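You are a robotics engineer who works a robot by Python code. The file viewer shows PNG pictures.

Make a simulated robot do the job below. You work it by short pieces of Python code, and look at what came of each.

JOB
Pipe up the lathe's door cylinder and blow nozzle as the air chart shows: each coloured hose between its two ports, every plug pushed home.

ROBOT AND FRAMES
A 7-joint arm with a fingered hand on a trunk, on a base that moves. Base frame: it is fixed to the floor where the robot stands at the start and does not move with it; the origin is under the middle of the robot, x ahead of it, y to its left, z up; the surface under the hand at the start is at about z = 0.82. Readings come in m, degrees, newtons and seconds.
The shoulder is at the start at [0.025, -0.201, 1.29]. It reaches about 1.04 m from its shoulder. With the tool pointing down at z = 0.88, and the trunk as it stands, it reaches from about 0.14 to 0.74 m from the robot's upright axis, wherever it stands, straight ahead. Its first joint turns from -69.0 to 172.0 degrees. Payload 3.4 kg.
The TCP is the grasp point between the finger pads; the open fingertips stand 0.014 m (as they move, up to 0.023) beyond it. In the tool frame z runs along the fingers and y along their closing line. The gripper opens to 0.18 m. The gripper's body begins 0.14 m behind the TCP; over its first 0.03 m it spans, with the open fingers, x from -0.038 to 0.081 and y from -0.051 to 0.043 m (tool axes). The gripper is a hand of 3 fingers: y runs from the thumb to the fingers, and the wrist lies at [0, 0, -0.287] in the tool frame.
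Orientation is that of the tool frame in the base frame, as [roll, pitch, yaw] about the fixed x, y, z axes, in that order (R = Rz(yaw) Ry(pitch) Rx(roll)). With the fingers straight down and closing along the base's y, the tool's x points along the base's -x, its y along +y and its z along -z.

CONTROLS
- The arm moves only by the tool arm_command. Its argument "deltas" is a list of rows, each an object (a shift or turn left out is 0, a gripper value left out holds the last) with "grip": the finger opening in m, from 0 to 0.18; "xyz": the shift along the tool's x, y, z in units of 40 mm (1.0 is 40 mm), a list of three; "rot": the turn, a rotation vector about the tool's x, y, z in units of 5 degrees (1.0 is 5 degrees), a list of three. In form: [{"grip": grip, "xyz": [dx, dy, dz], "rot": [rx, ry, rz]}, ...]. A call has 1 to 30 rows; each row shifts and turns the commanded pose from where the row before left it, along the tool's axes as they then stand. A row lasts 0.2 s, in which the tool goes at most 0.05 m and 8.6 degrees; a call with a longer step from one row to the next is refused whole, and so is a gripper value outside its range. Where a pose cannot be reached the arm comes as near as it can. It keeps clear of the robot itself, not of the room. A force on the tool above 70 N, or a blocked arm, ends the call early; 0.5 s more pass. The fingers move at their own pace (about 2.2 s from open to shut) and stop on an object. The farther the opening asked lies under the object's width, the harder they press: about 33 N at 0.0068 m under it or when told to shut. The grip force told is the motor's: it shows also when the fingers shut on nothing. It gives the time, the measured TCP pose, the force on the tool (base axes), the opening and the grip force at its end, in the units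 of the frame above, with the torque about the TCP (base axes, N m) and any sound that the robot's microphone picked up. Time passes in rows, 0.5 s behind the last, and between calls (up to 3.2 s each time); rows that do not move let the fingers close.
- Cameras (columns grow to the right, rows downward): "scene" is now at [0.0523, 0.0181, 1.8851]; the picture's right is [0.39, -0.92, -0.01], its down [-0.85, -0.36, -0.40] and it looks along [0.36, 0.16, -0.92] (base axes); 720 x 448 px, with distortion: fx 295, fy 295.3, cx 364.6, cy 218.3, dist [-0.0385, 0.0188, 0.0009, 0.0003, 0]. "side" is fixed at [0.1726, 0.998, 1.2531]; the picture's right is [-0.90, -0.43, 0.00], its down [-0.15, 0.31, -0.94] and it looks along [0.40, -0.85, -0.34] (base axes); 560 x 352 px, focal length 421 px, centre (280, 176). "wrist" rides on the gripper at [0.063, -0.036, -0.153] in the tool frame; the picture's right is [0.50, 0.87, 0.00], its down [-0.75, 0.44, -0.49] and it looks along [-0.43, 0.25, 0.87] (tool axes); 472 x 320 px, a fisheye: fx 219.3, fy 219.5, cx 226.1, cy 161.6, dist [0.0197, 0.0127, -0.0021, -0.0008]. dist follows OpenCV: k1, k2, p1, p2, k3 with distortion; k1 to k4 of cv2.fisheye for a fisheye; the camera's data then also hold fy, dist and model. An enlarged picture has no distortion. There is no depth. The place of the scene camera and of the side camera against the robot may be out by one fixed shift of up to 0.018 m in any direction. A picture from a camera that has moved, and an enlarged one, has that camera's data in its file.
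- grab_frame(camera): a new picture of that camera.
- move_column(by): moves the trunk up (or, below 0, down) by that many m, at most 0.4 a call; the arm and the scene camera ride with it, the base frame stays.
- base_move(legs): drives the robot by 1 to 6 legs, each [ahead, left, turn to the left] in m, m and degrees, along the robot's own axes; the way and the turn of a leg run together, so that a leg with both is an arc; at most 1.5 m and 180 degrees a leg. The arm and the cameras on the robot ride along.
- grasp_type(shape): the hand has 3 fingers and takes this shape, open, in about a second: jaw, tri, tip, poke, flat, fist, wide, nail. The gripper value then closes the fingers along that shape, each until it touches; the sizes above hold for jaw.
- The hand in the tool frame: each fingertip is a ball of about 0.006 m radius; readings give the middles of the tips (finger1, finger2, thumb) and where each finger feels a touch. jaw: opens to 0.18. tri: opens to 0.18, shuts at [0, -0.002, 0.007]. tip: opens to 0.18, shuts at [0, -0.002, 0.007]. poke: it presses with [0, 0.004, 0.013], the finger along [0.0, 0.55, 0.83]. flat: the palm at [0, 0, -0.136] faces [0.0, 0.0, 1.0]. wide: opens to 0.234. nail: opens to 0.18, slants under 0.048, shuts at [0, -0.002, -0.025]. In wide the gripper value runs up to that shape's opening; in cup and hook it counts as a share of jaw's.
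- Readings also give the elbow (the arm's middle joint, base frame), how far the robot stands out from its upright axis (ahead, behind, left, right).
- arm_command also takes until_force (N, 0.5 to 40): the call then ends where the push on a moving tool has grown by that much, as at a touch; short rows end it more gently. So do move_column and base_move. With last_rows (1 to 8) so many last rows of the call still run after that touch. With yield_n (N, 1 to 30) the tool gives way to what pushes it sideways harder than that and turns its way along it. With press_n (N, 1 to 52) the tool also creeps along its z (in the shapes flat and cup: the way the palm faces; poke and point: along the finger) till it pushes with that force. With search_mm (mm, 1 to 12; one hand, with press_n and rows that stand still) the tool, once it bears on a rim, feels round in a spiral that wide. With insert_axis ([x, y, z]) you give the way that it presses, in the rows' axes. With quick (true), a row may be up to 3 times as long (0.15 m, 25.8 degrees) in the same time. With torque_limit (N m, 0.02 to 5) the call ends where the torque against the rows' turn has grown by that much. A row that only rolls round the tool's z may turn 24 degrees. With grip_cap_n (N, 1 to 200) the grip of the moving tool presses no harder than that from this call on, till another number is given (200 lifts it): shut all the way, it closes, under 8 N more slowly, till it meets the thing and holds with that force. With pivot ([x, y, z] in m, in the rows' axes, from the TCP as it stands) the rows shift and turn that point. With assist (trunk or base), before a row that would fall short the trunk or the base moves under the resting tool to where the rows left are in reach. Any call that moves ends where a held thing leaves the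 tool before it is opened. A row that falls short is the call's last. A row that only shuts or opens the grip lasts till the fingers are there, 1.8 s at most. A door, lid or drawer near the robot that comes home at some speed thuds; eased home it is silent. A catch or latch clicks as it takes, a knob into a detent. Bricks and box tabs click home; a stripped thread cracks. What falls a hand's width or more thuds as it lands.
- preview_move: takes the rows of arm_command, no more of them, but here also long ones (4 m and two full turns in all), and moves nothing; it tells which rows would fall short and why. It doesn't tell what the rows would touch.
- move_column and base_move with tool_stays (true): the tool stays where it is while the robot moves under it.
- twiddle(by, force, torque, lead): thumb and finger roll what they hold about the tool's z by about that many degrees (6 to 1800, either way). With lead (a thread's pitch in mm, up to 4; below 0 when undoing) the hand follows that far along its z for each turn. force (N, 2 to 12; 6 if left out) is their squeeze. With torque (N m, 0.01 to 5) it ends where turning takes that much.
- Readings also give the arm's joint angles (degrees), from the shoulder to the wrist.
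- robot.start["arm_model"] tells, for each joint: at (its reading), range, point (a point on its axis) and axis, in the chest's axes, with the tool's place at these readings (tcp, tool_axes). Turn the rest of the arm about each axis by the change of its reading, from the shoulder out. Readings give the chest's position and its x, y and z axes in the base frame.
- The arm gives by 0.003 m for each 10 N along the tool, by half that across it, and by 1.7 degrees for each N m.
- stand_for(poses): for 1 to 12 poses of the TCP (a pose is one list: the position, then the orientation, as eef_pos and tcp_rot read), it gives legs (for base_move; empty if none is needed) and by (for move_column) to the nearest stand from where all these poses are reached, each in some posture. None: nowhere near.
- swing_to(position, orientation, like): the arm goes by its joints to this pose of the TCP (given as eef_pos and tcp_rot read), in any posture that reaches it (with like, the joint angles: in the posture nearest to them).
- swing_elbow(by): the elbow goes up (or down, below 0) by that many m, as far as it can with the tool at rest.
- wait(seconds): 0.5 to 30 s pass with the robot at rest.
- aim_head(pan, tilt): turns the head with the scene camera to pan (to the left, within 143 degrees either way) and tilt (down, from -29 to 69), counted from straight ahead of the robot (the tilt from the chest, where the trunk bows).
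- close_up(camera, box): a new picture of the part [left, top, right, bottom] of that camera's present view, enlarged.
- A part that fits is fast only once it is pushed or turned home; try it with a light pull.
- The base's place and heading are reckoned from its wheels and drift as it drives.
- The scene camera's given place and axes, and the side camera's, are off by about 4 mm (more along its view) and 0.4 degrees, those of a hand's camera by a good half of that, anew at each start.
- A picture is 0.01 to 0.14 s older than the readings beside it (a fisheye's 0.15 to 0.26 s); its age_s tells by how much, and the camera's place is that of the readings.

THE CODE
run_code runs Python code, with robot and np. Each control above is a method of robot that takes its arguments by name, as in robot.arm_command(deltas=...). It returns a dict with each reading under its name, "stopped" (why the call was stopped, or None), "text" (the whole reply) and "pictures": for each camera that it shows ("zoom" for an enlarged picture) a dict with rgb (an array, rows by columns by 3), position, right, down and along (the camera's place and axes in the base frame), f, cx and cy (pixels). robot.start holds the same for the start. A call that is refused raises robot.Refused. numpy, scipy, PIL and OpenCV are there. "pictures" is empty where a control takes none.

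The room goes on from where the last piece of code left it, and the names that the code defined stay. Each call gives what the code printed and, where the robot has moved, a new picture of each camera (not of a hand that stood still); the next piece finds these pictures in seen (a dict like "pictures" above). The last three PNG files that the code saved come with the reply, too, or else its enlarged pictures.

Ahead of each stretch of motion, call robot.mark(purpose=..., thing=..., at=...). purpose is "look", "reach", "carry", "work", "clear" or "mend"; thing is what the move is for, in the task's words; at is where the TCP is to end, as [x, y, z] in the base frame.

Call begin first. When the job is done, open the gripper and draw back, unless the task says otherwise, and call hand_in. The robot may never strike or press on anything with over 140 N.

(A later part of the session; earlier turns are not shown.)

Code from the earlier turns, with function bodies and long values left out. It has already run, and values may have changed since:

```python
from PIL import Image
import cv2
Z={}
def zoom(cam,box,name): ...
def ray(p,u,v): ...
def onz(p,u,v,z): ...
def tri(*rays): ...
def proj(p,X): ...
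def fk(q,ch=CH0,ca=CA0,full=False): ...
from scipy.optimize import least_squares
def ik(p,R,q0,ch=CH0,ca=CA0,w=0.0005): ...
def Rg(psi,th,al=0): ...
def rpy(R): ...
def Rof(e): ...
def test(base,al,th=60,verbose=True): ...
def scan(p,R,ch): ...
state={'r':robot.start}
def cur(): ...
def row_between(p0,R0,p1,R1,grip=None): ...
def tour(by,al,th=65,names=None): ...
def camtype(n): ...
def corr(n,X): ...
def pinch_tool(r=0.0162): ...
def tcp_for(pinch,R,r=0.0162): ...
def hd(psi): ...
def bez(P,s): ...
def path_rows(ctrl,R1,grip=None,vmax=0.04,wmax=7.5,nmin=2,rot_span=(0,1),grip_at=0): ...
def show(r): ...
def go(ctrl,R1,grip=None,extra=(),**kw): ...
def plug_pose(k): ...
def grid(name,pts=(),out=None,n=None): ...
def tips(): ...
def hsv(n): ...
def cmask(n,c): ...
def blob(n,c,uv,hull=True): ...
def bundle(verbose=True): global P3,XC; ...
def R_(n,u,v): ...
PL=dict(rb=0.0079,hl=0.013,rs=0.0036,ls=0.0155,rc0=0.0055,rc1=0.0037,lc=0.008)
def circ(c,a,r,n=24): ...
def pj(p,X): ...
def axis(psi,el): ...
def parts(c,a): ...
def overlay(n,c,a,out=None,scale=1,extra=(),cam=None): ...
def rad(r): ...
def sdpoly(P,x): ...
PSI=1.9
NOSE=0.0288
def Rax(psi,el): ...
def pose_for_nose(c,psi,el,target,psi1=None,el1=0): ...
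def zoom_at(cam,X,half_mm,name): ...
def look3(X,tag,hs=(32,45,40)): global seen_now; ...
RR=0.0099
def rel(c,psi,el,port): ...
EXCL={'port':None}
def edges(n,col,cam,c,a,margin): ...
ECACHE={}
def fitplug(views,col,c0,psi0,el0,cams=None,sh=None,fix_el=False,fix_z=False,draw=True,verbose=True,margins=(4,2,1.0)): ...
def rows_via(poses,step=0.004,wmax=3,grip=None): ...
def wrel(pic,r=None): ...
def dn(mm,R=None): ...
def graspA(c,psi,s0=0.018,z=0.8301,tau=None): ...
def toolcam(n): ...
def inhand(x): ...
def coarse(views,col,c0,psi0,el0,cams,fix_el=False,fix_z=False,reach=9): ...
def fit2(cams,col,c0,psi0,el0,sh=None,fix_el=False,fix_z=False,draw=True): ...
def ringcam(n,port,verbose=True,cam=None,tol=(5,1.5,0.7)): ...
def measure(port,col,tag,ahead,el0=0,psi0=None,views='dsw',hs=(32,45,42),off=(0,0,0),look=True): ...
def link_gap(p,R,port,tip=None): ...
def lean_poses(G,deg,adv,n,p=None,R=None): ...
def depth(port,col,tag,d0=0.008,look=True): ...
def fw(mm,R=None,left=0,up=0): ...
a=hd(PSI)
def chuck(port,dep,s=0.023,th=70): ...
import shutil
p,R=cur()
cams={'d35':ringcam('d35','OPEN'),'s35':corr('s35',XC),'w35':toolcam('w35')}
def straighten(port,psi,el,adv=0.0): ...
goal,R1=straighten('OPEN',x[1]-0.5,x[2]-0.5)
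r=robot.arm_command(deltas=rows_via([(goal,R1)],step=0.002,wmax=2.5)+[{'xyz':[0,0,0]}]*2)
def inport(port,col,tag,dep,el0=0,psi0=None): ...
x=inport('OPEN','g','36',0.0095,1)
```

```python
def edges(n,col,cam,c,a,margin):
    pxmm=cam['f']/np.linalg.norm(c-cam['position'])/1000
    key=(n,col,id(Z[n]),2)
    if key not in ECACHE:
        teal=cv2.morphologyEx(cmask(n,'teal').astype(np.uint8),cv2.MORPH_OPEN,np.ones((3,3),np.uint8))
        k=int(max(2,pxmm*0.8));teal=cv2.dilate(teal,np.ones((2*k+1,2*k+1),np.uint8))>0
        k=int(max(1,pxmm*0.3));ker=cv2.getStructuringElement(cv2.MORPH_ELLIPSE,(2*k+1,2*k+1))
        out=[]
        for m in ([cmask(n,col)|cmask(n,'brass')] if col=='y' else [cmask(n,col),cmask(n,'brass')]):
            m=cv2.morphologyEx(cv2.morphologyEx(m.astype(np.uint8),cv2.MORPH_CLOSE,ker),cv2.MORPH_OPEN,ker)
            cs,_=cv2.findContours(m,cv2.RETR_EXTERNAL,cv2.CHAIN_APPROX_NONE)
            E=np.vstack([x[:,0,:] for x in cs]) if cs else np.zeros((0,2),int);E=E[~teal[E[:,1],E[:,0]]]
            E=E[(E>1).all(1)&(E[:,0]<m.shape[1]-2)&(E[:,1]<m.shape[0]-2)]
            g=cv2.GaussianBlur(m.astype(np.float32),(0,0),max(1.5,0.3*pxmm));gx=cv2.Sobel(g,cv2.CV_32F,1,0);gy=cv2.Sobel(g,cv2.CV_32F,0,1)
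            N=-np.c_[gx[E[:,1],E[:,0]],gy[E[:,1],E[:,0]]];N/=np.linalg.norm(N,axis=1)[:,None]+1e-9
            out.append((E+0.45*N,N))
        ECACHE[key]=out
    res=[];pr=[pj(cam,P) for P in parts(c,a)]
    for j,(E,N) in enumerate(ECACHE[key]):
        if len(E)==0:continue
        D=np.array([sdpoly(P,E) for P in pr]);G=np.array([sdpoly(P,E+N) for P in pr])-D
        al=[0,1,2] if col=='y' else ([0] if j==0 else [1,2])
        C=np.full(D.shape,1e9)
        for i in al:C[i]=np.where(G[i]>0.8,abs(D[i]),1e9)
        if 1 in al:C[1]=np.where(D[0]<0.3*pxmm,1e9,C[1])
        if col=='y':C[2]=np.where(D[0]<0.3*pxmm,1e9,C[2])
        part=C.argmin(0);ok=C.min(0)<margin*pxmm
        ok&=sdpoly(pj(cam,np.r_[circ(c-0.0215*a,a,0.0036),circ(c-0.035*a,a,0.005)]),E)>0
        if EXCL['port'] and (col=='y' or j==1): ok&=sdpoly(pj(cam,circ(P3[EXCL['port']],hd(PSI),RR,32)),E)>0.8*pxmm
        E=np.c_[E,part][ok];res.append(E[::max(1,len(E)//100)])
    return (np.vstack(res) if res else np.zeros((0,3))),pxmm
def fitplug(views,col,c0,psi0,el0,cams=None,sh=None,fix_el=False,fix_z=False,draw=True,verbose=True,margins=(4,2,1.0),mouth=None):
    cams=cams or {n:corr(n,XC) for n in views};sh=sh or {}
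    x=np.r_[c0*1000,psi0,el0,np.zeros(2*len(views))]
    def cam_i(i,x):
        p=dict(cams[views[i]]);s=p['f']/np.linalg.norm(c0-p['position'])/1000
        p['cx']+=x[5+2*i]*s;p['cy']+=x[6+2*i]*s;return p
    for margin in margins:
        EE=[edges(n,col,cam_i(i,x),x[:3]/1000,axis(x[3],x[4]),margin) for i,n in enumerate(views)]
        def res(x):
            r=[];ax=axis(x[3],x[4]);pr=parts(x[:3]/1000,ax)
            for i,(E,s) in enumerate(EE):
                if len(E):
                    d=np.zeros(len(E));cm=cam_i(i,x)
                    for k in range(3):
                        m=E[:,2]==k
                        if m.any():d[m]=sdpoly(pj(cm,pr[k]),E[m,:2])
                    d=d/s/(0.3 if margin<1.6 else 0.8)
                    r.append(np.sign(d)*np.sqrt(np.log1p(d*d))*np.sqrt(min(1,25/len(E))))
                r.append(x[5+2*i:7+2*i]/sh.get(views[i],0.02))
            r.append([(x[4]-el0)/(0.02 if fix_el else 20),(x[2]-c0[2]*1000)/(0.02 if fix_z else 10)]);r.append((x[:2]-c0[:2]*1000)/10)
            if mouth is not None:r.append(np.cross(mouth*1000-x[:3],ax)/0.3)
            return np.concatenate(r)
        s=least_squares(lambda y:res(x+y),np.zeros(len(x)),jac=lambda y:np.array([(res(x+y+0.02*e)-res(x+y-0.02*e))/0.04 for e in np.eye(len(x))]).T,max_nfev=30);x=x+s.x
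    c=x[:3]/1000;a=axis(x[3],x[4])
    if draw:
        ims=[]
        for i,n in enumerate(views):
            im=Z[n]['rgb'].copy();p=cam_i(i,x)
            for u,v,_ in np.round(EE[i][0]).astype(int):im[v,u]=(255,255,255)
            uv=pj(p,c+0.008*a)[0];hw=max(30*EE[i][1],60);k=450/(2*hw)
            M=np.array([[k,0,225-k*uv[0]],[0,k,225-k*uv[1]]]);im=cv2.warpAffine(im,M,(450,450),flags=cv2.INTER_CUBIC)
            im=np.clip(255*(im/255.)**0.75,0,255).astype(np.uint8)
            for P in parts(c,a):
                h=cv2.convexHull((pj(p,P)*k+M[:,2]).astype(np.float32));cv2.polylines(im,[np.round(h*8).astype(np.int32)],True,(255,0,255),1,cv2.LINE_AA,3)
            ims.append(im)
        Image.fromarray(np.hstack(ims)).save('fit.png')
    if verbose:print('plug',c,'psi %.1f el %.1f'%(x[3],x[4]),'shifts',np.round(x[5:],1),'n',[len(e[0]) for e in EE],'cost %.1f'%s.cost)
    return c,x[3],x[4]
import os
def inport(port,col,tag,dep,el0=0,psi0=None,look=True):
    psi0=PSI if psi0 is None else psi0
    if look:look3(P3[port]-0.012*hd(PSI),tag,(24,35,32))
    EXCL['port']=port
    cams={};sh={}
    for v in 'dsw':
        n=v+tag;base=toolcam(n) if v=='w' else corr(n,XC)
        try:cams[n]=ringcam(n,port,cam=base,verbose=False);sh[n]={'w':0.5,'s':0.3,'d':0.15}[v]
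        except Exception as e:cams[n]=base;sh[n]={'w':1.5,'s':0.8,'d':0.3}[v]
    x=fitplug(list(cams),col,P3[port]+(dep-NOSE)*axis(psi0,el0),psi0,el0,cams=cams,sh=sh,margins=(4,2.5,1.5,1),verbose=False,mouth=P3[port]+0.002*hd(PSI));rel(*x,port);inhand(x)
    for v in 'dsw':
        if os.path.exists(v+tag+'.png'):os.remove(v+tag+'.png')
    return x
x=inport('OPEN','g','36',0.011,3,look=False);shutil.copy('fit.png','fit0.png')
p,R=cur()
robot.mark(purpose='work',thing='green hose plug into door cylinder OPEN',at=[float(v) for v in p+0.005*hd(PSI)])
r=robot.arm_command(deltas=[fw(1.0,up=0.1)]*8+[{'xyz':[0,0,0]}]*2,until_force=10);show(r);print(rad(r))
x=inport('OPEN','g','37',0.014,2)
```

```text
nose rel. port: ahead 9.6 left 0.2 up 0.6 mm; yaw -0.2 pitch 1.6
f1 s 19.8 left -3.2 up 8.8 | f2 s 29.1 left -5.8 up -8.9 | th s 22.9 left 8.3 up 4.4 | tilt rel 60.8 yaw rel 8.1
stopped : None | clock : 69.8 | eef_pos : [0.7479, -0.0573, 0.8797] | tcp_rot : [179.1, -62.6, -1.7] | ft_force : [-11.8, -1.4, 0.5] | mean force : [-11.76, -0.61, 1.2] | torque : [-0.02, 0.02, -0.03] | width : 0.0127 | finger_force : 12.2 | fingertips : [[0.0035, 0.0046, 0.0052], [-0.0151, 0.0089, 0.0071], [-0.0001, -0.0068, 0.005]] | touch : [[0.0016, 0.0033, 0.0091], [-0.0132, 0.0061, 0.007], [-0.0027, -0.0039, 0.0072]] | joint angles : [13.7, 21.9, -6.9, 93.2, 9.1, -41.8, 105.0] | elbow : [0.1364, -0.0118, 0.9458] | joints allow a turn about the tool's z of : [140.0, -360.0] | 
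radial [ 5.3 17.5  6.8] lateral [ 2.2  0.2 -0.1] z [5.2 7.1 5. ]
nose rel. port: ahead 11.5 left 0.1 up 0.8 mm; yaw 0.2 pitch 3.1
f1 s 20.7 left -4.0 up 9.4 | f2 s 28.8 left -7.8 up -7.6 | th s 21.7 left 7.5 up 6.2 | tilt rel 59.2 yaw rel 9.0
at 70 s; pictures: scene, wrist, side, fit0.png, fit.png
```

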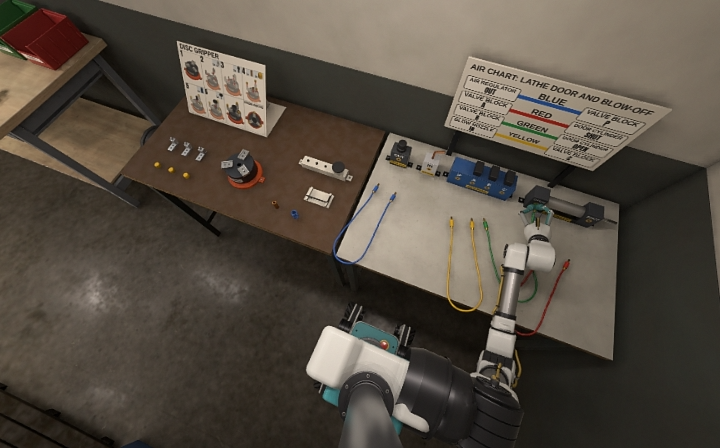

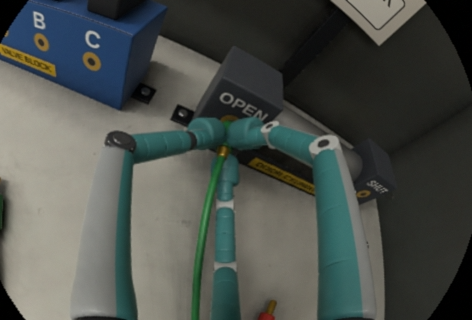

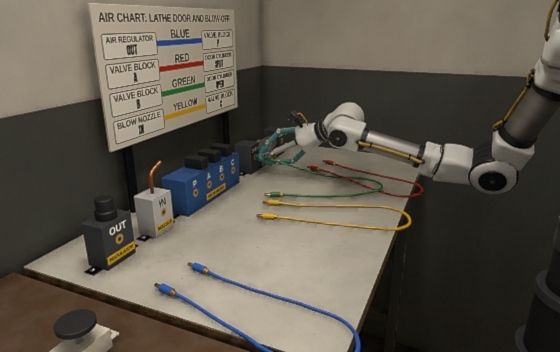

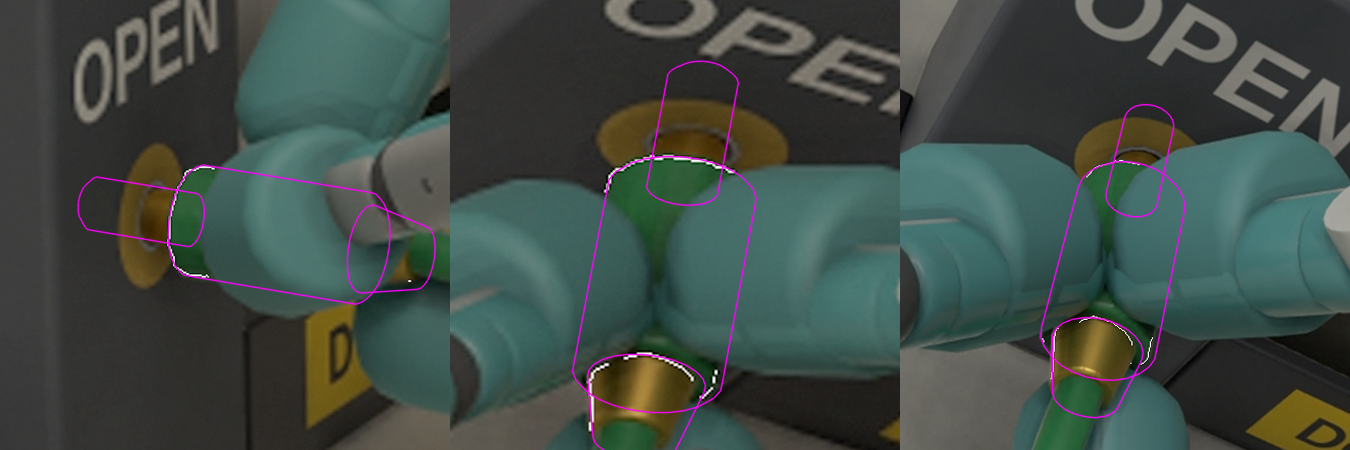

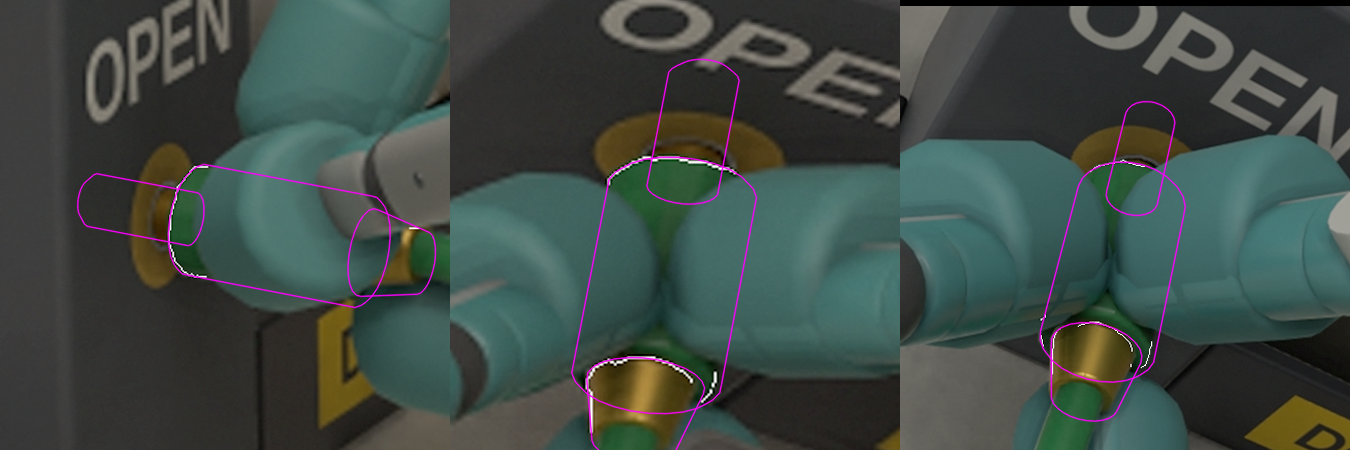

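```python
def chuck(port,dep,s=0.017,th=80,al=-120):
    R=Rg(PSI,th,al);G=P3[port]+(dep-0.0158-s)*hd(PSI)
    return G-R@np.array([0,0,0.0065]),R
goal,R1=chuck('OPEN',0.0115)
robot.mark(purpose='mend',thing='green hose plug in door cylinder OPEN',at=[float(v) for v in goal])
r=robot.arm_command(deltas=[fw(-2.0),dict(fw(-2.0),grip=0.032),{'xyz':[0,0,0]}]);show(r);print(rad(r))
print(robot.preview_move(deltas=path_rows([goal],R1,vmax=0.003,wmax=7))['text'])
r=go([goal],R1,vmax=0.003,wmax=7,extra=[{'xyz':[0,0,0]}]);print(rad(r))
x=inport('OPEN','g','38',0.0115,2)
def centre_off(x,tag,col):
    xw=fitplug(['w'+tag],col,x[0],x[1],x[2],cams={'w'+tag:toolcam('w'+tag)},fix_el=True,draw=False,verbose=False,margins=(3,1.5,1))
    return xw
```

```text
stopped : None | clock : 71.0 | eef_pos : [0.7488, -0.0538, 0.8797] | tcp_rot : [179.3, -62.8, -1.6] | ft_force : [0.1, 0.4, -0.5] | torque : [0.01, -0.03, 0.02] | width : 0.0305 | finger_force : 0.1 | fingertips : [[0.0146, 0.0097, 0.0065], [-0.0223, 0.0129, 0.0076], [-0.0003, -0.0175, 0.0055]] | joint angles : [13.5, 21.9, -6.8, 93.6, 9.2, -41.7, 104.9] | elbow : [0.1374, -0.0106, 0.9475] | joints allow a turn about the tool's z of : [140.0, -360.0] | 
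radial [17.5 25.8 17.5] lateral [ 1.1  0.  -0.3] z [6.5 7.6 5.5]
every row is in reach
fingertips at the last pose, as now bent (base frame): [[0.762, -0.06, 0.89], [0.758, -0.082, 0.859], [0.756, -0.044, 0.864]]
stopped : None | clock : 73.2 | eef_pos : [0.7524, -0.0585, 0.8741] | tcp_rot : [109.7, -58.5, 75.2] | ft_force : [0.1, -0.6, 0.3] | torque : [0.01, 0.01, -0.04] | width : 0.034 | finger_force : 0.0 | fingertips : [[0.0192, 0.0122, 0.0074], [-0.0198, 0.011, 0.0069], [0.0002, -0.0222, 0.0078]] | joint angles : [8.9, 24.4, -9.5, 82.5, -1.3, -8.1, 86.7] | elbow : [0.1081, -0.0269, 0.9466] | joints allow a turn about the tool's z of : [250.0, -330.0] | 
  rows 8 err mm [ 1.  -0.3  0.7] rot err [0.01 0.15 0.27]
radial [22.7 22.6 22.2] lateral [ 1.  -0.4  0.2] z [7.4 6.9 7.8]
nose rel. port: ahead 11.1 left 0.2 up 0.5 mm; yaw -0.4 pitch 2.4
f1 s 9.8 left -1.6 up 23.5 | f2 s 17.5 left -20.1 up -9.9 | th s 17.0 left 18.6 up -9.4 | tilt rel 77.5 yaw rel -33.2
at 73 s; pictures: scene, wrist, side, fit.png
```

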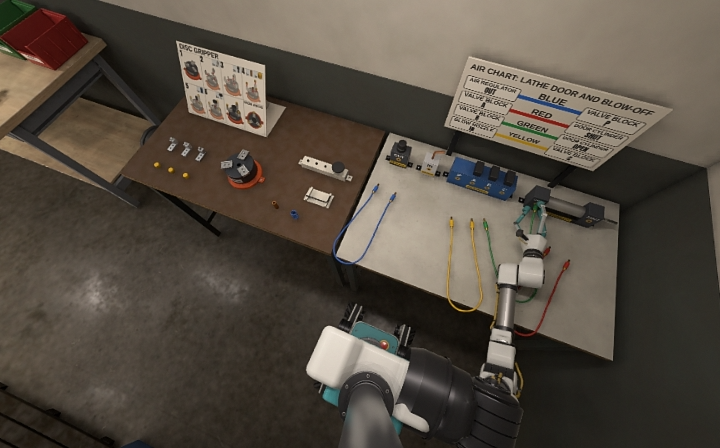

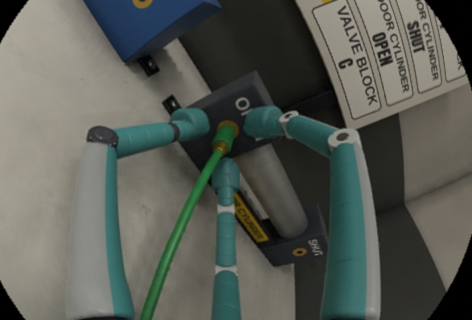

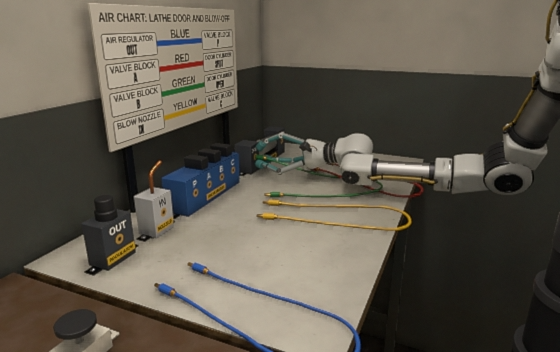

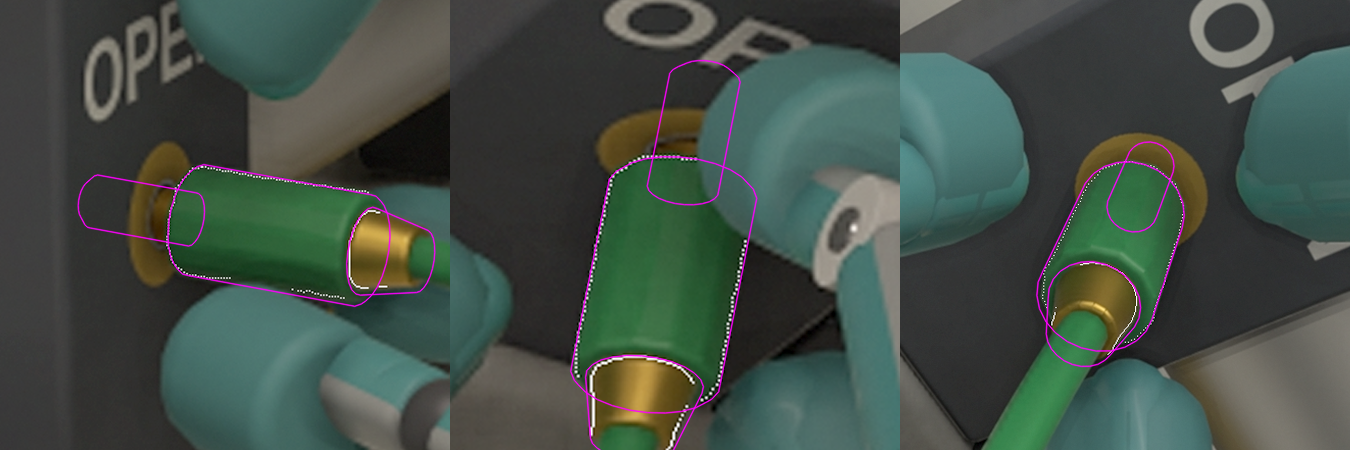

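```python
def handerr(n,port):
    base=toolcam(n);cam=ringcam(n,port,cam=base,verbose=False);s=cam['f']/np.linalg.norm(P3[port]-cam['position'])
    return -((cam['cx']-base['cx'])/s*cam['right']+(cam['cy']-base['cy'])/s*cam['down'])
def offs(x,err=np.zeros(3),pt=(0,0,0.007)):
    p,R=cur();a=axis(x[1],x[2]);l=np.cross([0,0,1],a);l/=np.linalg.norm(l);u=np.cross(a,l);d=p+err+R@np.array(pt)-x[0]
    return np.array([13-d@a*1000,d@l*1000,d@u*1000])
e=handerr('w38','OPEN');print(e*1000,offs(x),offs(x,e))
cam=toolcam('w38');p,R=cur()
nom=[p+R@np.array([0.022*u,0.022*v,0.007]) for u,v in ((0.866,0.5),(-0.866,0.5),(0,-1))]
overlay('w38',x[0]-e,axis(x[1],x[2]),cam=cam,extra=nom,scale=1.6,out='chk')
```

```text
[0.7458 0.0737 1.5134] [15.1321 -0.664   1.4162] [14.3225 -0.6096  2.8973]
at 73 s; pictures: chk.png
```

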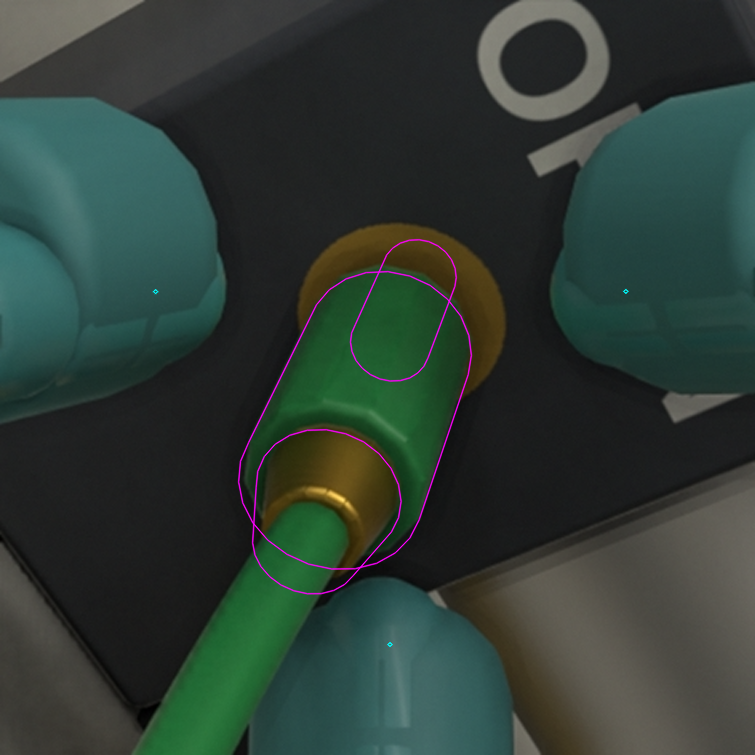

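```python
o=offs(x,e)
p,R=cur()
robot.mark(purpose='work',thing='green hose plug into door cylinder OPEN',at=[float(v) for v in p+0.003*hd(PSI)])
m=fw((o[0]-17)/2,left=-o[1]/2,up=(0.4-o[2])/2)
r=robot.arm_command(deltas=[m,m,{'xyz':[0,0,0]},{'grip':0.0},{'grip':0.0},{'grip':0.0},{'grip':0.0}],grip_cap_n=22);show(r);print(rad(r))
x=inport('OPEN','g','39',0.011,2)
```

```text
stopped : None | clock : 75.6 | eef_pos : [0.7509, -0.0584, 0.8709] | tcp_rot : [109.6, -58.6, 75.2] | ft_force : [2.0, -0.6, -0.2] | mean force : [0.48, 0.07, 0.06] | torque : [0.01, -0.02, -0.03] | width : 0.0138 | finger_force : 15.5 | fingertips : [[0.0088, 0.0047, 0.0058], [-0.0098, 0.0058, 0.0069], [0.0004, -0.0099, 0.0056]] | touch : [[0.0061, 0.0037, 0.0073], [-0.0071, 0.0037, 0.0068], [-0.0014, -0.0062, 0.0064]] | joint angles : [8.5, 24.2, -9.3, 82.5, -1.4, -7.7, 86.5] | elbow : [0.1038, -0.0231, 0.9455] | joints allow a turn about the tool's z of : [250.0, -330.0] | 
radial [10.  11.4  9.9] lateral [-0.3  0.1  0.4] z [5.8 6.9 5.6]
nose rel. port: ahead 11.1 left -0.1 up 0.8 mm; yaw -0.5 pitch 3.1
f1 s 15.6 left 0.0 up 8.4 | f2 s 18.0 left -10.2 up -7.0 | th s 19.3 left 8.5 up -5.7 | tilt rel 76.8 yaw rel -32.8
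at 76 s; pictures: scene, wrist, side, fit.png
```

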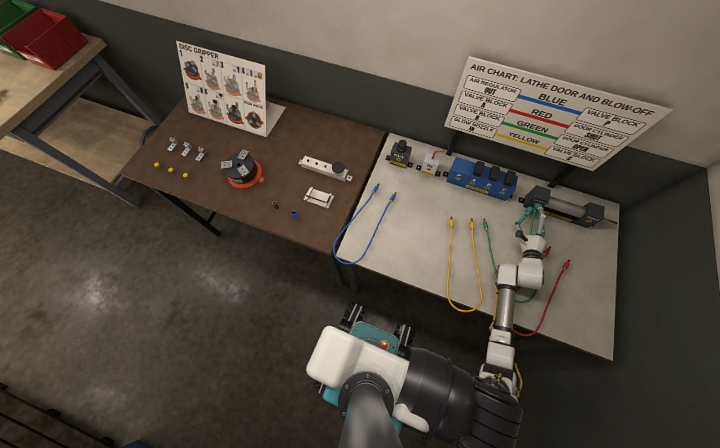

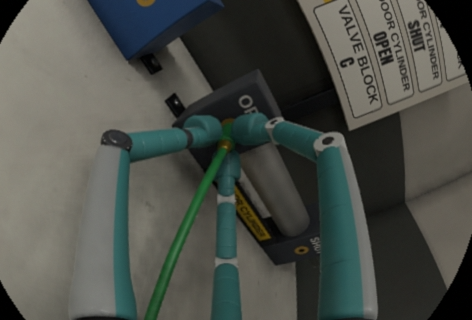

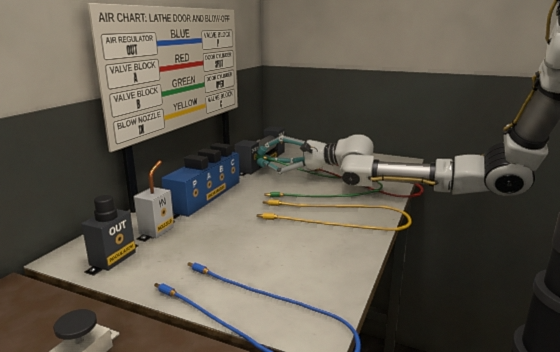

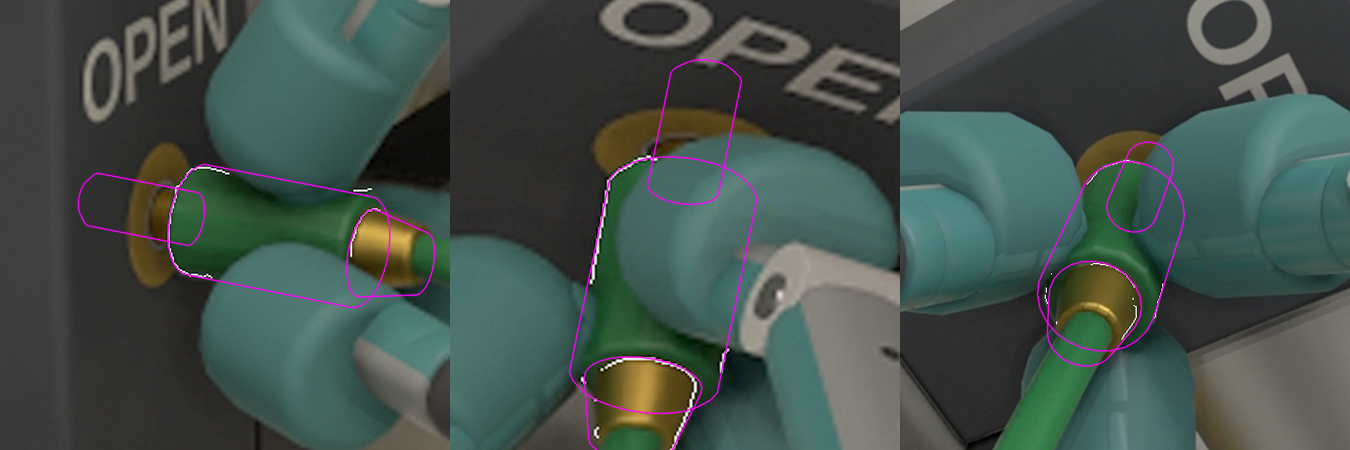

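```python
r=robot.arm_command(deltas=[fw(1.0,up=0.5)]*2+[fw(1.5)]*9+[{'xyz':[0,0,0]}]*2,until_force=24);show(r);print(rad(r));print(r['text'])
x=inport('OPEN','g','40',0.0145,1)
```

```text
stopped : None | clock : 78.3 | eef_pos : [0.7574, -0.0582, 0.8715] | tcp_rot : [109.9, -58.4, 74.9] | ft_force : [-20.1, -1.6, 1.0] | mean force : [-19.33, -0.29, 1.58] | torque : [-0.03, -0.03, -0.06] | width : 0.0156 | finger_force : 22.1 | fingertips : [[0.0075, 0.0054, 0.005], [-0.0098, 0.0057, 0.0059], [-0.0001, -0.0101, 0.005]] | touch : [[0.0059, 0.0047, 0.0058], [-0.007, 0.0046, 0.0064], [0.0006, -0.0072, 0.0045]] | joint angles : [10.2, 24.0, -10.0, 80.7, -0.9, -7.7, 86.0] | elbow : [0.1144, -0.0262, 0.9453] | joints allow a turn about the tool's z of : [250.0, -330.0] | heard : snap | 
radial [ 9.2 11.3 10.1] lateral [ 0.9  0.  -0.1] z [5.  5.9 5. ]
clock: 78.3
eef_pos: [0.7574, -0.0582, 0.8715]
tcp_rot: [109.9, -58.4, 74.9]
ft_force: [-20.1, -1.6, 1.0]
mean force: [-19.33, -0.29, 1.58]
torque: [-0.03, -0.03, -0.06]
width: 0.0156
finger_force: 22.1
shape: jaw
fingertips: [[0.0075, 0.0054, 0.005], [-0.0098, 0.0057, 0.0059], [-0.0001, -0.0101, 0.005]]
touch: [[0.0059, 0.0047, 0.0058], [-0.007, 0.0046, 0.0064], [0.0006, -0.0072, 0.0045]]
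joint angles: [10.2, 24.0, -10.0, 80.7, -0.9, -7.7, 86.0]
elbow: [0.1144, -0.0262, 0.9453]
joints allow a turn about the tool's z of: [250.0, -330.0]
trunk travel left (down, up): [-0.396, 0.147]
robot x, y, heading: [0.0018, 0.3317, 0.3]
stands out: [0.771, 0.261, 0.249, 0.451]
chest position: [0.0044, 0.3231, 1.2891]
chest axes: [[0.9999, 0.0023, -0.0155], [-0.0022, 1.0, 0.0043], [0.0155, -0.0043, 0.9999]]
head pan, tilt: [22.9, 66.5]
heard: snap
nose rel. port: ahead 15.6 left -0.2 up 1.0 mm; yaw -0.5 pitch 2.6
f1 s 14.7 left -1.1 up 7.7 | f2 s 17.0 left -10.0 up -6.9 | th s 18.0 left 8.5 up -6.2 | tilt rel 77.2 yaw rel -32.8
at 78 s; pictures: scene, wrist, side, fit.png
```

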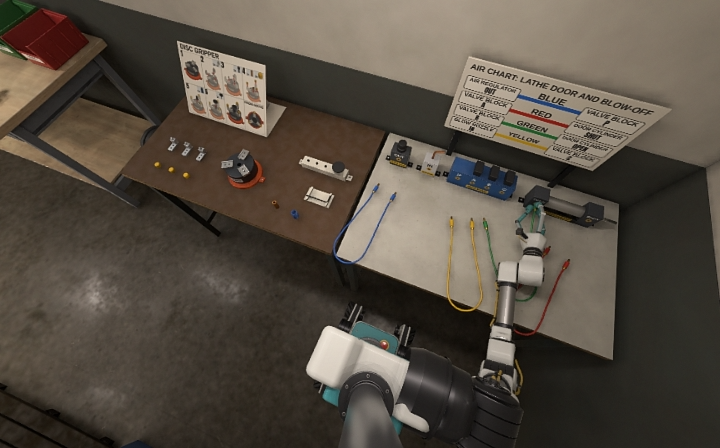

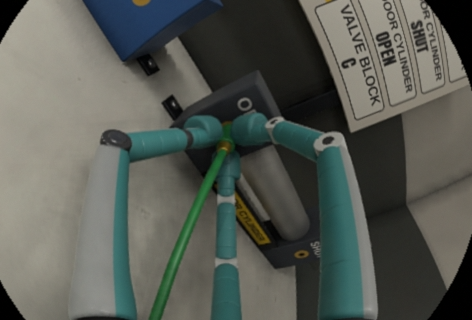

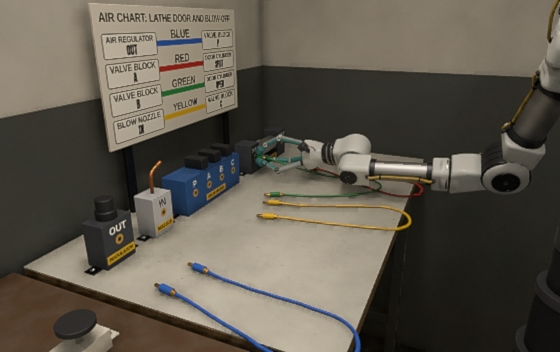

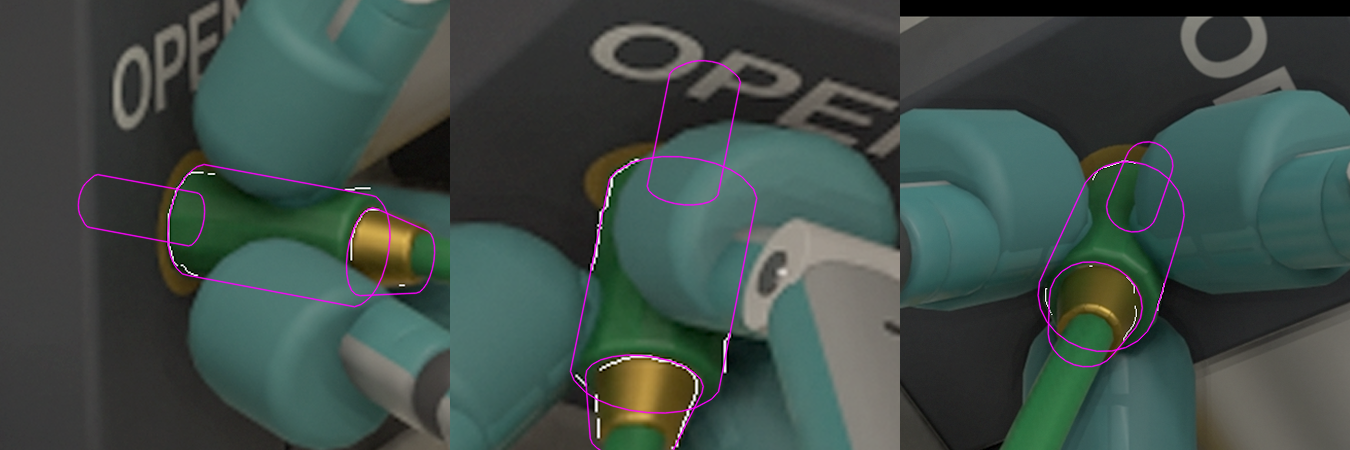

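```python
p,R=cur()
robot.mark(purpose='work',thing='green hose plug in door cylinder OPEN (light pull)',at=[float(v) for v in p-0.002*hd(PSI)])
r=robot.arm_command(deltas=[fw(-3.0,up=-0.1)]*4+[{'xyz':[0,0,0]}]*3);show(r);print(rad(r))
x=inport('OPEN','g','41',0.0155,1)
```

```text
stopped : None | clock : 80.1 | eef_pos : [0.7544, -0.0594, 0.8711] | tcp_rot : [109.5, -58.5, 75.1] | ft_force : [3.2, 0.8, 2.5] | mean force : [1.62, 0.07, 1.3] | torque : [0.02, -0.06, -0.01] | width : 0.0142 | finger_force : 22.0 | fingertips : [[0.0091, 0.0048, 0.0061], [-0.0093, 0.0059, 0.0067], [0.0001, -0.0094, 0.0064]] | touch : [[0.0052, 0.0045, 0.006], [-0.0069, 0.0036, 0.0057], [0.0, -0.0059, 0.0046]] | joint angles : [9.4, 24.0, -9.5, 81.6, -0.9, -7.6, 86.0] | elbow : [0.1081, -0.0227, 0.9437] | joints allow a turn about the tool's z of : [250.0, -330.0] | 
radial [10.3 11.   9.4] lateral [-0.4  0.5  0.1] z [6.1 6.7 6.4]
nose rel. port: ahead 15.6 left -0.3 up 1.0 mm; yaw -0.7 pitch 2.7
f1 s 16.4 left -0.9 up 8.4 | f2 s 19.1 left -11.1 up -6.8 | th s 19.5 left 6.8 up -6.2 | tilt rel 77.3 yaw rel -33.2
at 80 s; pictures: scene, wrist, side, fit.png
```

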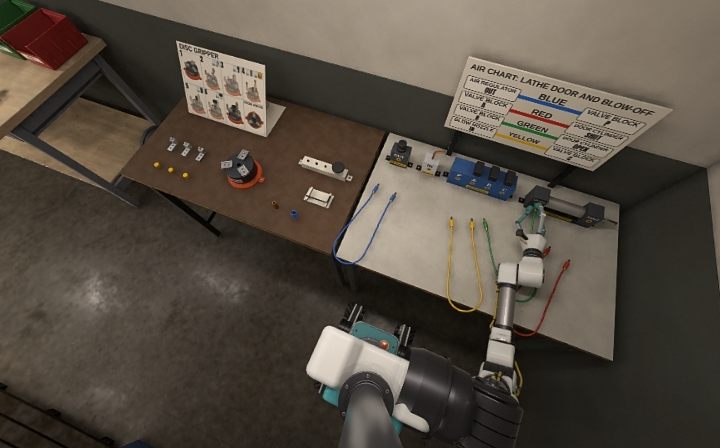

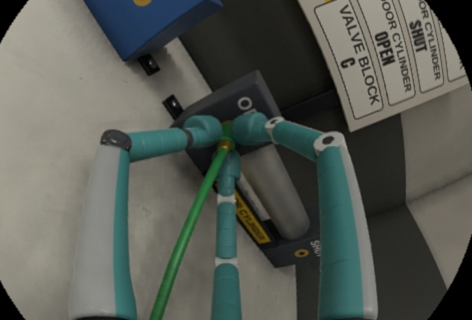

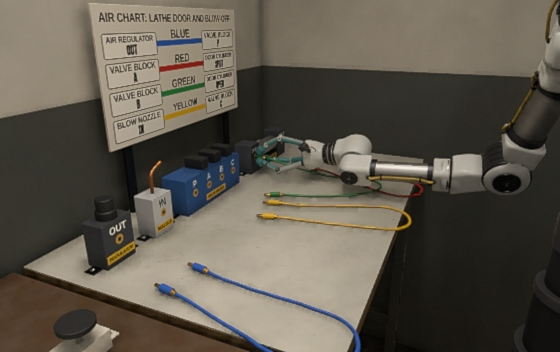

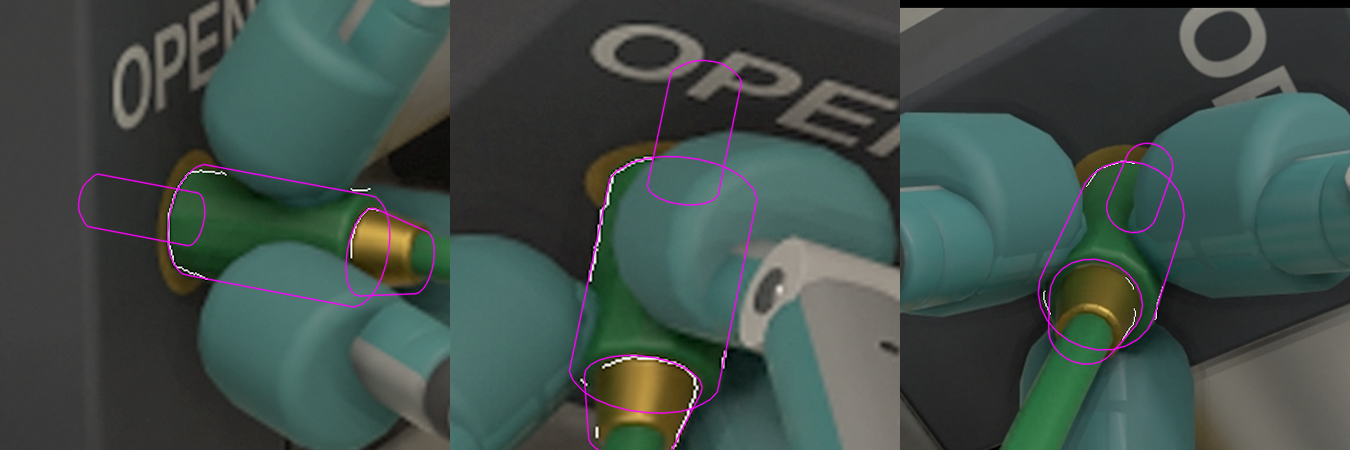

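```python
r=robot.arm_command(deltas=[fw(-1.3)]*2+[{'xyz':[0,0,0]}]*2);show(r);print(rad(r))
x=inport('OPEN','g','42',0.0155,1);shutil.copy('fit.png','fit0.png')
PLUG={k:plug_pose(k) for k in ['g1','y1','y2','b1','b2','r1','r2']}
def locate(k,tag,views='ds',reach=9):
    global seen_now
    c,psi=PLUG[k];c=np.r_[c[:2],0.8298];EXCL['port']=None
    seen_now={cam:robot.grab_frame(camera=cam)['pictures'][cam] for cam in ('side','scene','wrist')}
    cams={};sh={}
    for v in views:
        cam={'d':'side','s':'scene','w':'wrist'}[v];zoom_at(cam,c+([-0.008,-0.008,0] if v!='w' else [0,0,0]),{'d':45,'s':60,'w':45}[v],v+tag)
        cams[v+tag]=toolcam(v+tag) if v=='w' else corr(v+tag,XC);sh[v+tag]={'d':0.3,'s':0.6,'w':0.02 if views=='w' else 1.5}[v];os.remove(v+tag+'.png')
    x=coarse(list(cams),k[0],c,psi,0,cams,True,True,reach)
    x=fitplug(list(cams),k[0],*x,cams=cams,sh=sh,fix_el=True,fix_z=True,margins=(3,1.5,1.0))
    PLUG[k]=(x[0],x[1]);return x
print(PLUG['g1']);x=locate('g1','43')
```

```text
stopped : None | clock : 81.0 | eef_pos : [0.7539, -0.0593, 0.871] | tcp_rot : [109.4, -58.5, 75.1] | ft_force : [7.9, 0.1, 0.5] | mean force : [8.6, -0.12, 1.16] | torque : [-0.02, -0.06, -0.01] | width : 0.0142 | finger_force : 22.5 | fingertips : [[0.0091, 0.0048, 0.0061], [-0.0093, 0.0059, 0.0067], [0.0001, -0.0094, 0.0064]] | touch : [[0.0062, 0.0039, 0.0059], [-0.0066, 0.0048, 0.0062], [0.0002, -0.0073, 0.0057]] | joint angles : [9.2, 24.0, -9.3, 81.8, -1.0, -7.6, 85.9] | elbow : [0.1099, -0.0246, 0.9437] | joints allow a turn about the tool's z of : [250.0, -330.0] | 
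radial [10.3 11.   9.4] lateral [-0.4  0.5  0.1] z [6.1 6.7 6.4]
nose rel. port: ahead 15.6 left -0.2 up 1.1 mm; yaw -0.3 pitch 3.4
f1 s 16.8 left -0.7 up 8.6 | f2 s 19.8 left -10.9 up -6.5 | th s 20.0 left 7.1 up -6.0 | tilt rel 76.6 yaw rel -30.8
(array([0.6285, 0.0889, 0.8302]), np.float64(32.017306576368725))
plug [0.6369 0.095  0.8298] psi 26.9 el 0.0 shifts [-0.   0.1  0.   0.1] n [278, 232] cost 16.4
at 81 s; pictures: scene, wrist, side, fit0.png, fit.png
```

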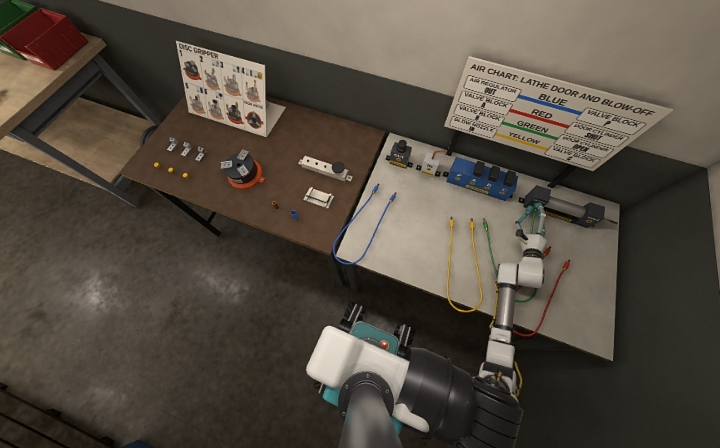

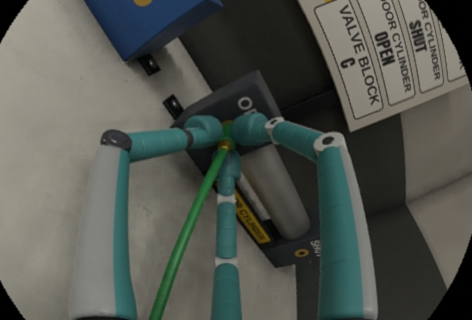

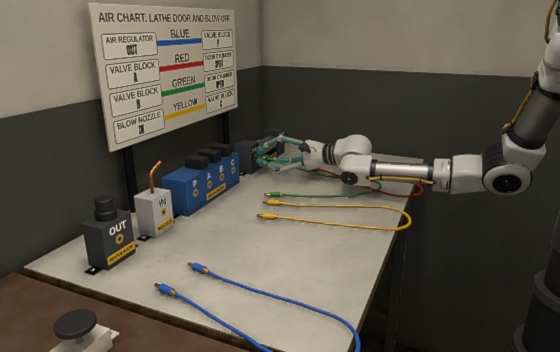

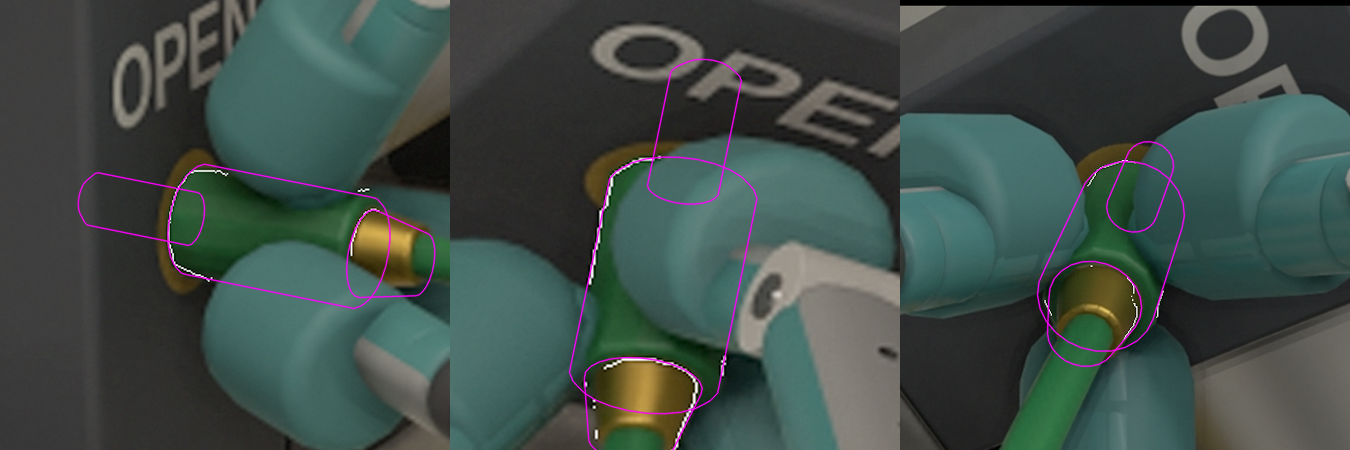

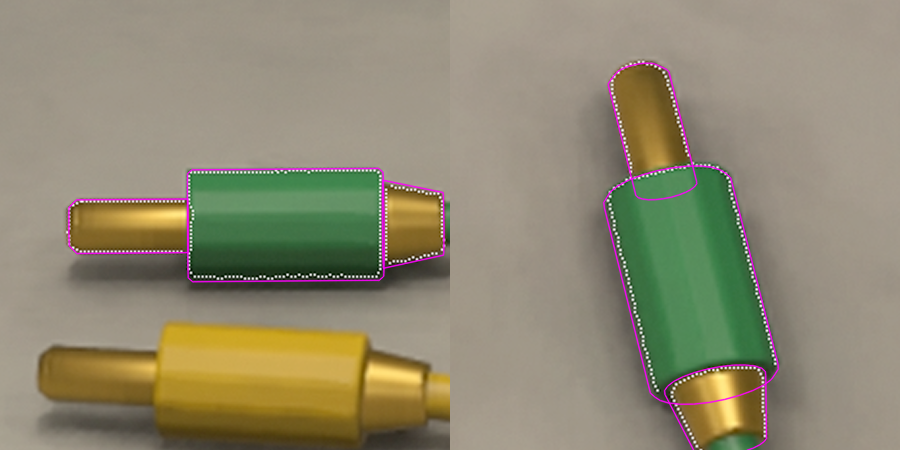

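```python
PL.update(rb=0.0072,rc0=0.0056,rc1=0.0041,rs=0.0035)
def release_to(k,port,unload=3.0,hover=0.024,tau=None):
    c,psi=PLUG[k];goal,R1=graspA(c,psi,tau=tau);hov=goal+[0,0,hover];p,R=cur()
    robot.mark(purpose='clear',thing='plug in port '+port,at=[float(v) for v in p])
    r=robot.arm_command(deltas=[dict(fw(unload),grip=0.033)]);state['r']=r
    p,R=cur();a=hd(PSI)
    ctrl=[p-0.015*a+[0,0,0.045],p-0.07*a+[0,0,0.07],hov+[0,0,0.06],hov]
    rows=path_rows(ctrl,R1,0.033,rot_span=(0.12,0.95),wmax=8.3)
    t=robot.preview_move(deltas=rows)['text'];print(t.split('\n')[0])
    if 'every row' not in t:return
    robot.mark(purpose='reach',thing={'g':'green','y':'yellow','r':'red','b':'blue'}[k[0]]+' hose plug',at=[float(v) for v in goal])
    r=go(ctrl,R1,0.033,rot_span=(0.12,0.95),wmax=8.3,extra=[{'xyz':[0,0,0]}]);print(rad(r))
release_to('g1','OPEN')
x=locate('g1','44',views='w');inhand(x)
```

```text
every row is in reach
stopped : None | clock : 84.9 | eef_pos : [0.6321, 0.0888, 0.8614] | tcp_rot : [179.9, -11.9, 27.3] | ft_force : [-0.9, -0.5, -0.5] | torque : [0.02, 0.0, 0.02] | width : 0.0329 | finger_force : 0.1 | fingertips : [[0.0188, 0.0111, 0.0069], [-0.0196, 0.0127, 0.0069], [0.0, -0.0227, 0.0069]] | joint angles : [39.3, 34.4, -37.3, 98.9, 47.7, -97.1, 100.2] | elbow : [0.2526, -0.0745, 1.0459] | joints allow a turn about the tool's z of : [130.0, -280.0] | 
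  rows 14 err mm [-1.3  1.1  0.5] rot err [-0.13  0.04  0.42]
radial [21.8 23.3 22.7] lateral [0.2 1.2 0. ] z [6.9 6.9 6.9]
plug [0.6373 0.0954 0.8298] psi 27.2 el -0.0 shifts [-0. -0.] n [233] cost 5.4
f1 s 0.8 left -14.6 up 28.7 | f2 s 38.3 left -16.2 up 20.8 | th s 19.2 left 19.2 up 24.8 | tilt rel 11.9 yaw rel -0.0
at 85 s; pictures: scene, wrist, side, fit.png
```

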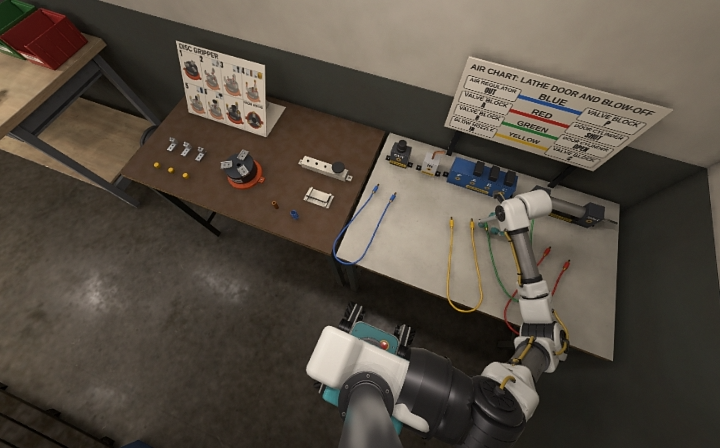

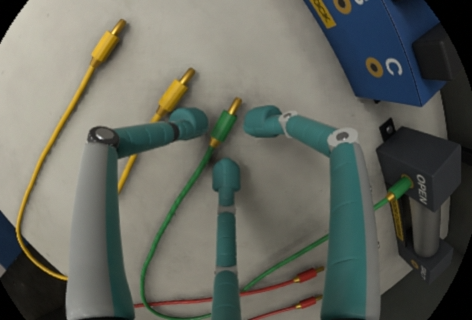

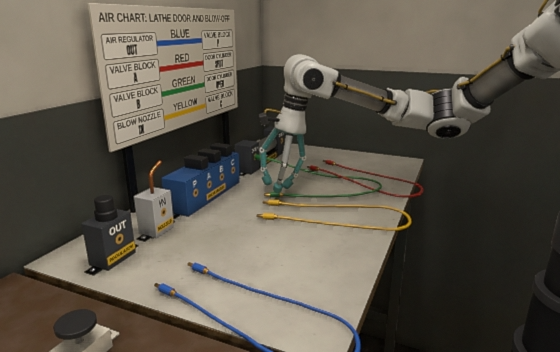

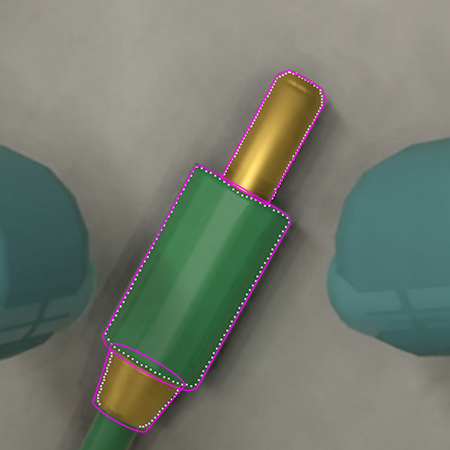

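```python
NAME={'g':'green','y':'yellow','r':'red','b':'blue'}
def grasp(k,tag):
    c,psi=PLUG[k];goal,R1=graspA(c,psi)
    robot.mark(purpose='reach',thing=NAME[k[0]]+' hose plug',at=[float(v) for v in goal])
    rows=rows_via([(goal+[0,0,0.009],R1)],step=0.006,grip=0.029)+[dn(2.5,R1)]*2+[dn(1.5,R1)]*5
    r=robot.arm_command(deltas=rows,until_force=2.5);show(r);print(rad(r))
    rows=[{'grip':0.0,'xyz':[0,0,0.0001]}]+[dn(0.5)]*5+[{'xyz':[0,0,0]}]*2
    r=robot.arm_command(deltas=rows,grip_cap_n=6);show(r);print(rad(r))
    PLUG[k]=(c,psi+5.5)
    x=locate(k,tag,views='w');inhand(x);return x
x=grasp('g1','45')
```

```text
stopped : stopped in row 10: the force on the tool changed by as much as was asked; the commanded pose now lies on the row's line, as far along as the tool got | clock : 87.5 | eef_pos : [0.6326, 0.0873, 0.8381] | tcp_rot : [179.8, -11.9, 27.3] | ft_force : [0.2, 0.5, -0.8] | torque : [0.0, 0.0, 0.01] | width : 0.0294 | finger_force : 0.1 | fingertips : [[0.0184, 0.0097, 0.0069], [-0.0189, 0.01, 0.0067], [0.0001, -0.0207, 0.0069]] | joint angles : [37.9, 33.9, -37.9, 97.0, 46.2, -94.5, 99.2] | elbow : [0.2456, -0.0703, 1.0401] | joints allow a turn about the tool's z of : [130.0, -280.0] | stopped in row 10 : the force on the tool changed by as much as was asked; the commanded pose now lies on the row's line, as far along as the tool got | 
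radial [20.8 21.4 20.7] lateral [-0.8 -0.8  0.1] z [6.9 6.7 6.9]
stopped : None | clock : 89.7 | eef_pos : [0.6357, 0.0878, 0.8361] | tcp_rot : [179.8, -12.1, 27.4] | ft_force : [-1.4, -0.5, 4.2] | mean force : [-1.26, -0.45, 4.46] | torque : [0.01, -0.02, 0.02] | width : 0.0164 | finger_force : 6.3 | fingertips : [[0.0073, 0.0055, 0.0051], [-0.009, 0.0065, 0.0061], [0.0001, -0.0149, 0.0076]] | touch : [[0.0079, 0.0022, 0.01], [-0.0068, 0.0025, 0.0069], [0.0, -0.0107, 0.0084]] | joint angles : [38.0, 33.7, -38.0, 96.6, 46.1, -94.2, 98.9] | elbow : [0.2448, -0.069, 1.0387] | joints allow a turn about the tool's z of : [130.0, -280.0] | 
radial [ 9.1 11.  14.9] lateral [1.1 1.1 0.1] z [5.1 6.1 7.6]
plug [0.6406 0.0962 0.8298] psi 31.9 el -0.0 shifts [-0. -0.] n [282] cost 7.8
f1 s 13.9 left -10.7 up 2.9 | f2 s 29.6 left -10.5 up -1.5 | th s 18.7 left 10.1 up -1.2 | tilt rel 12.0 yaw rel 4.7
at 90 s; pictures: scene, wrist, side, fit.png
```

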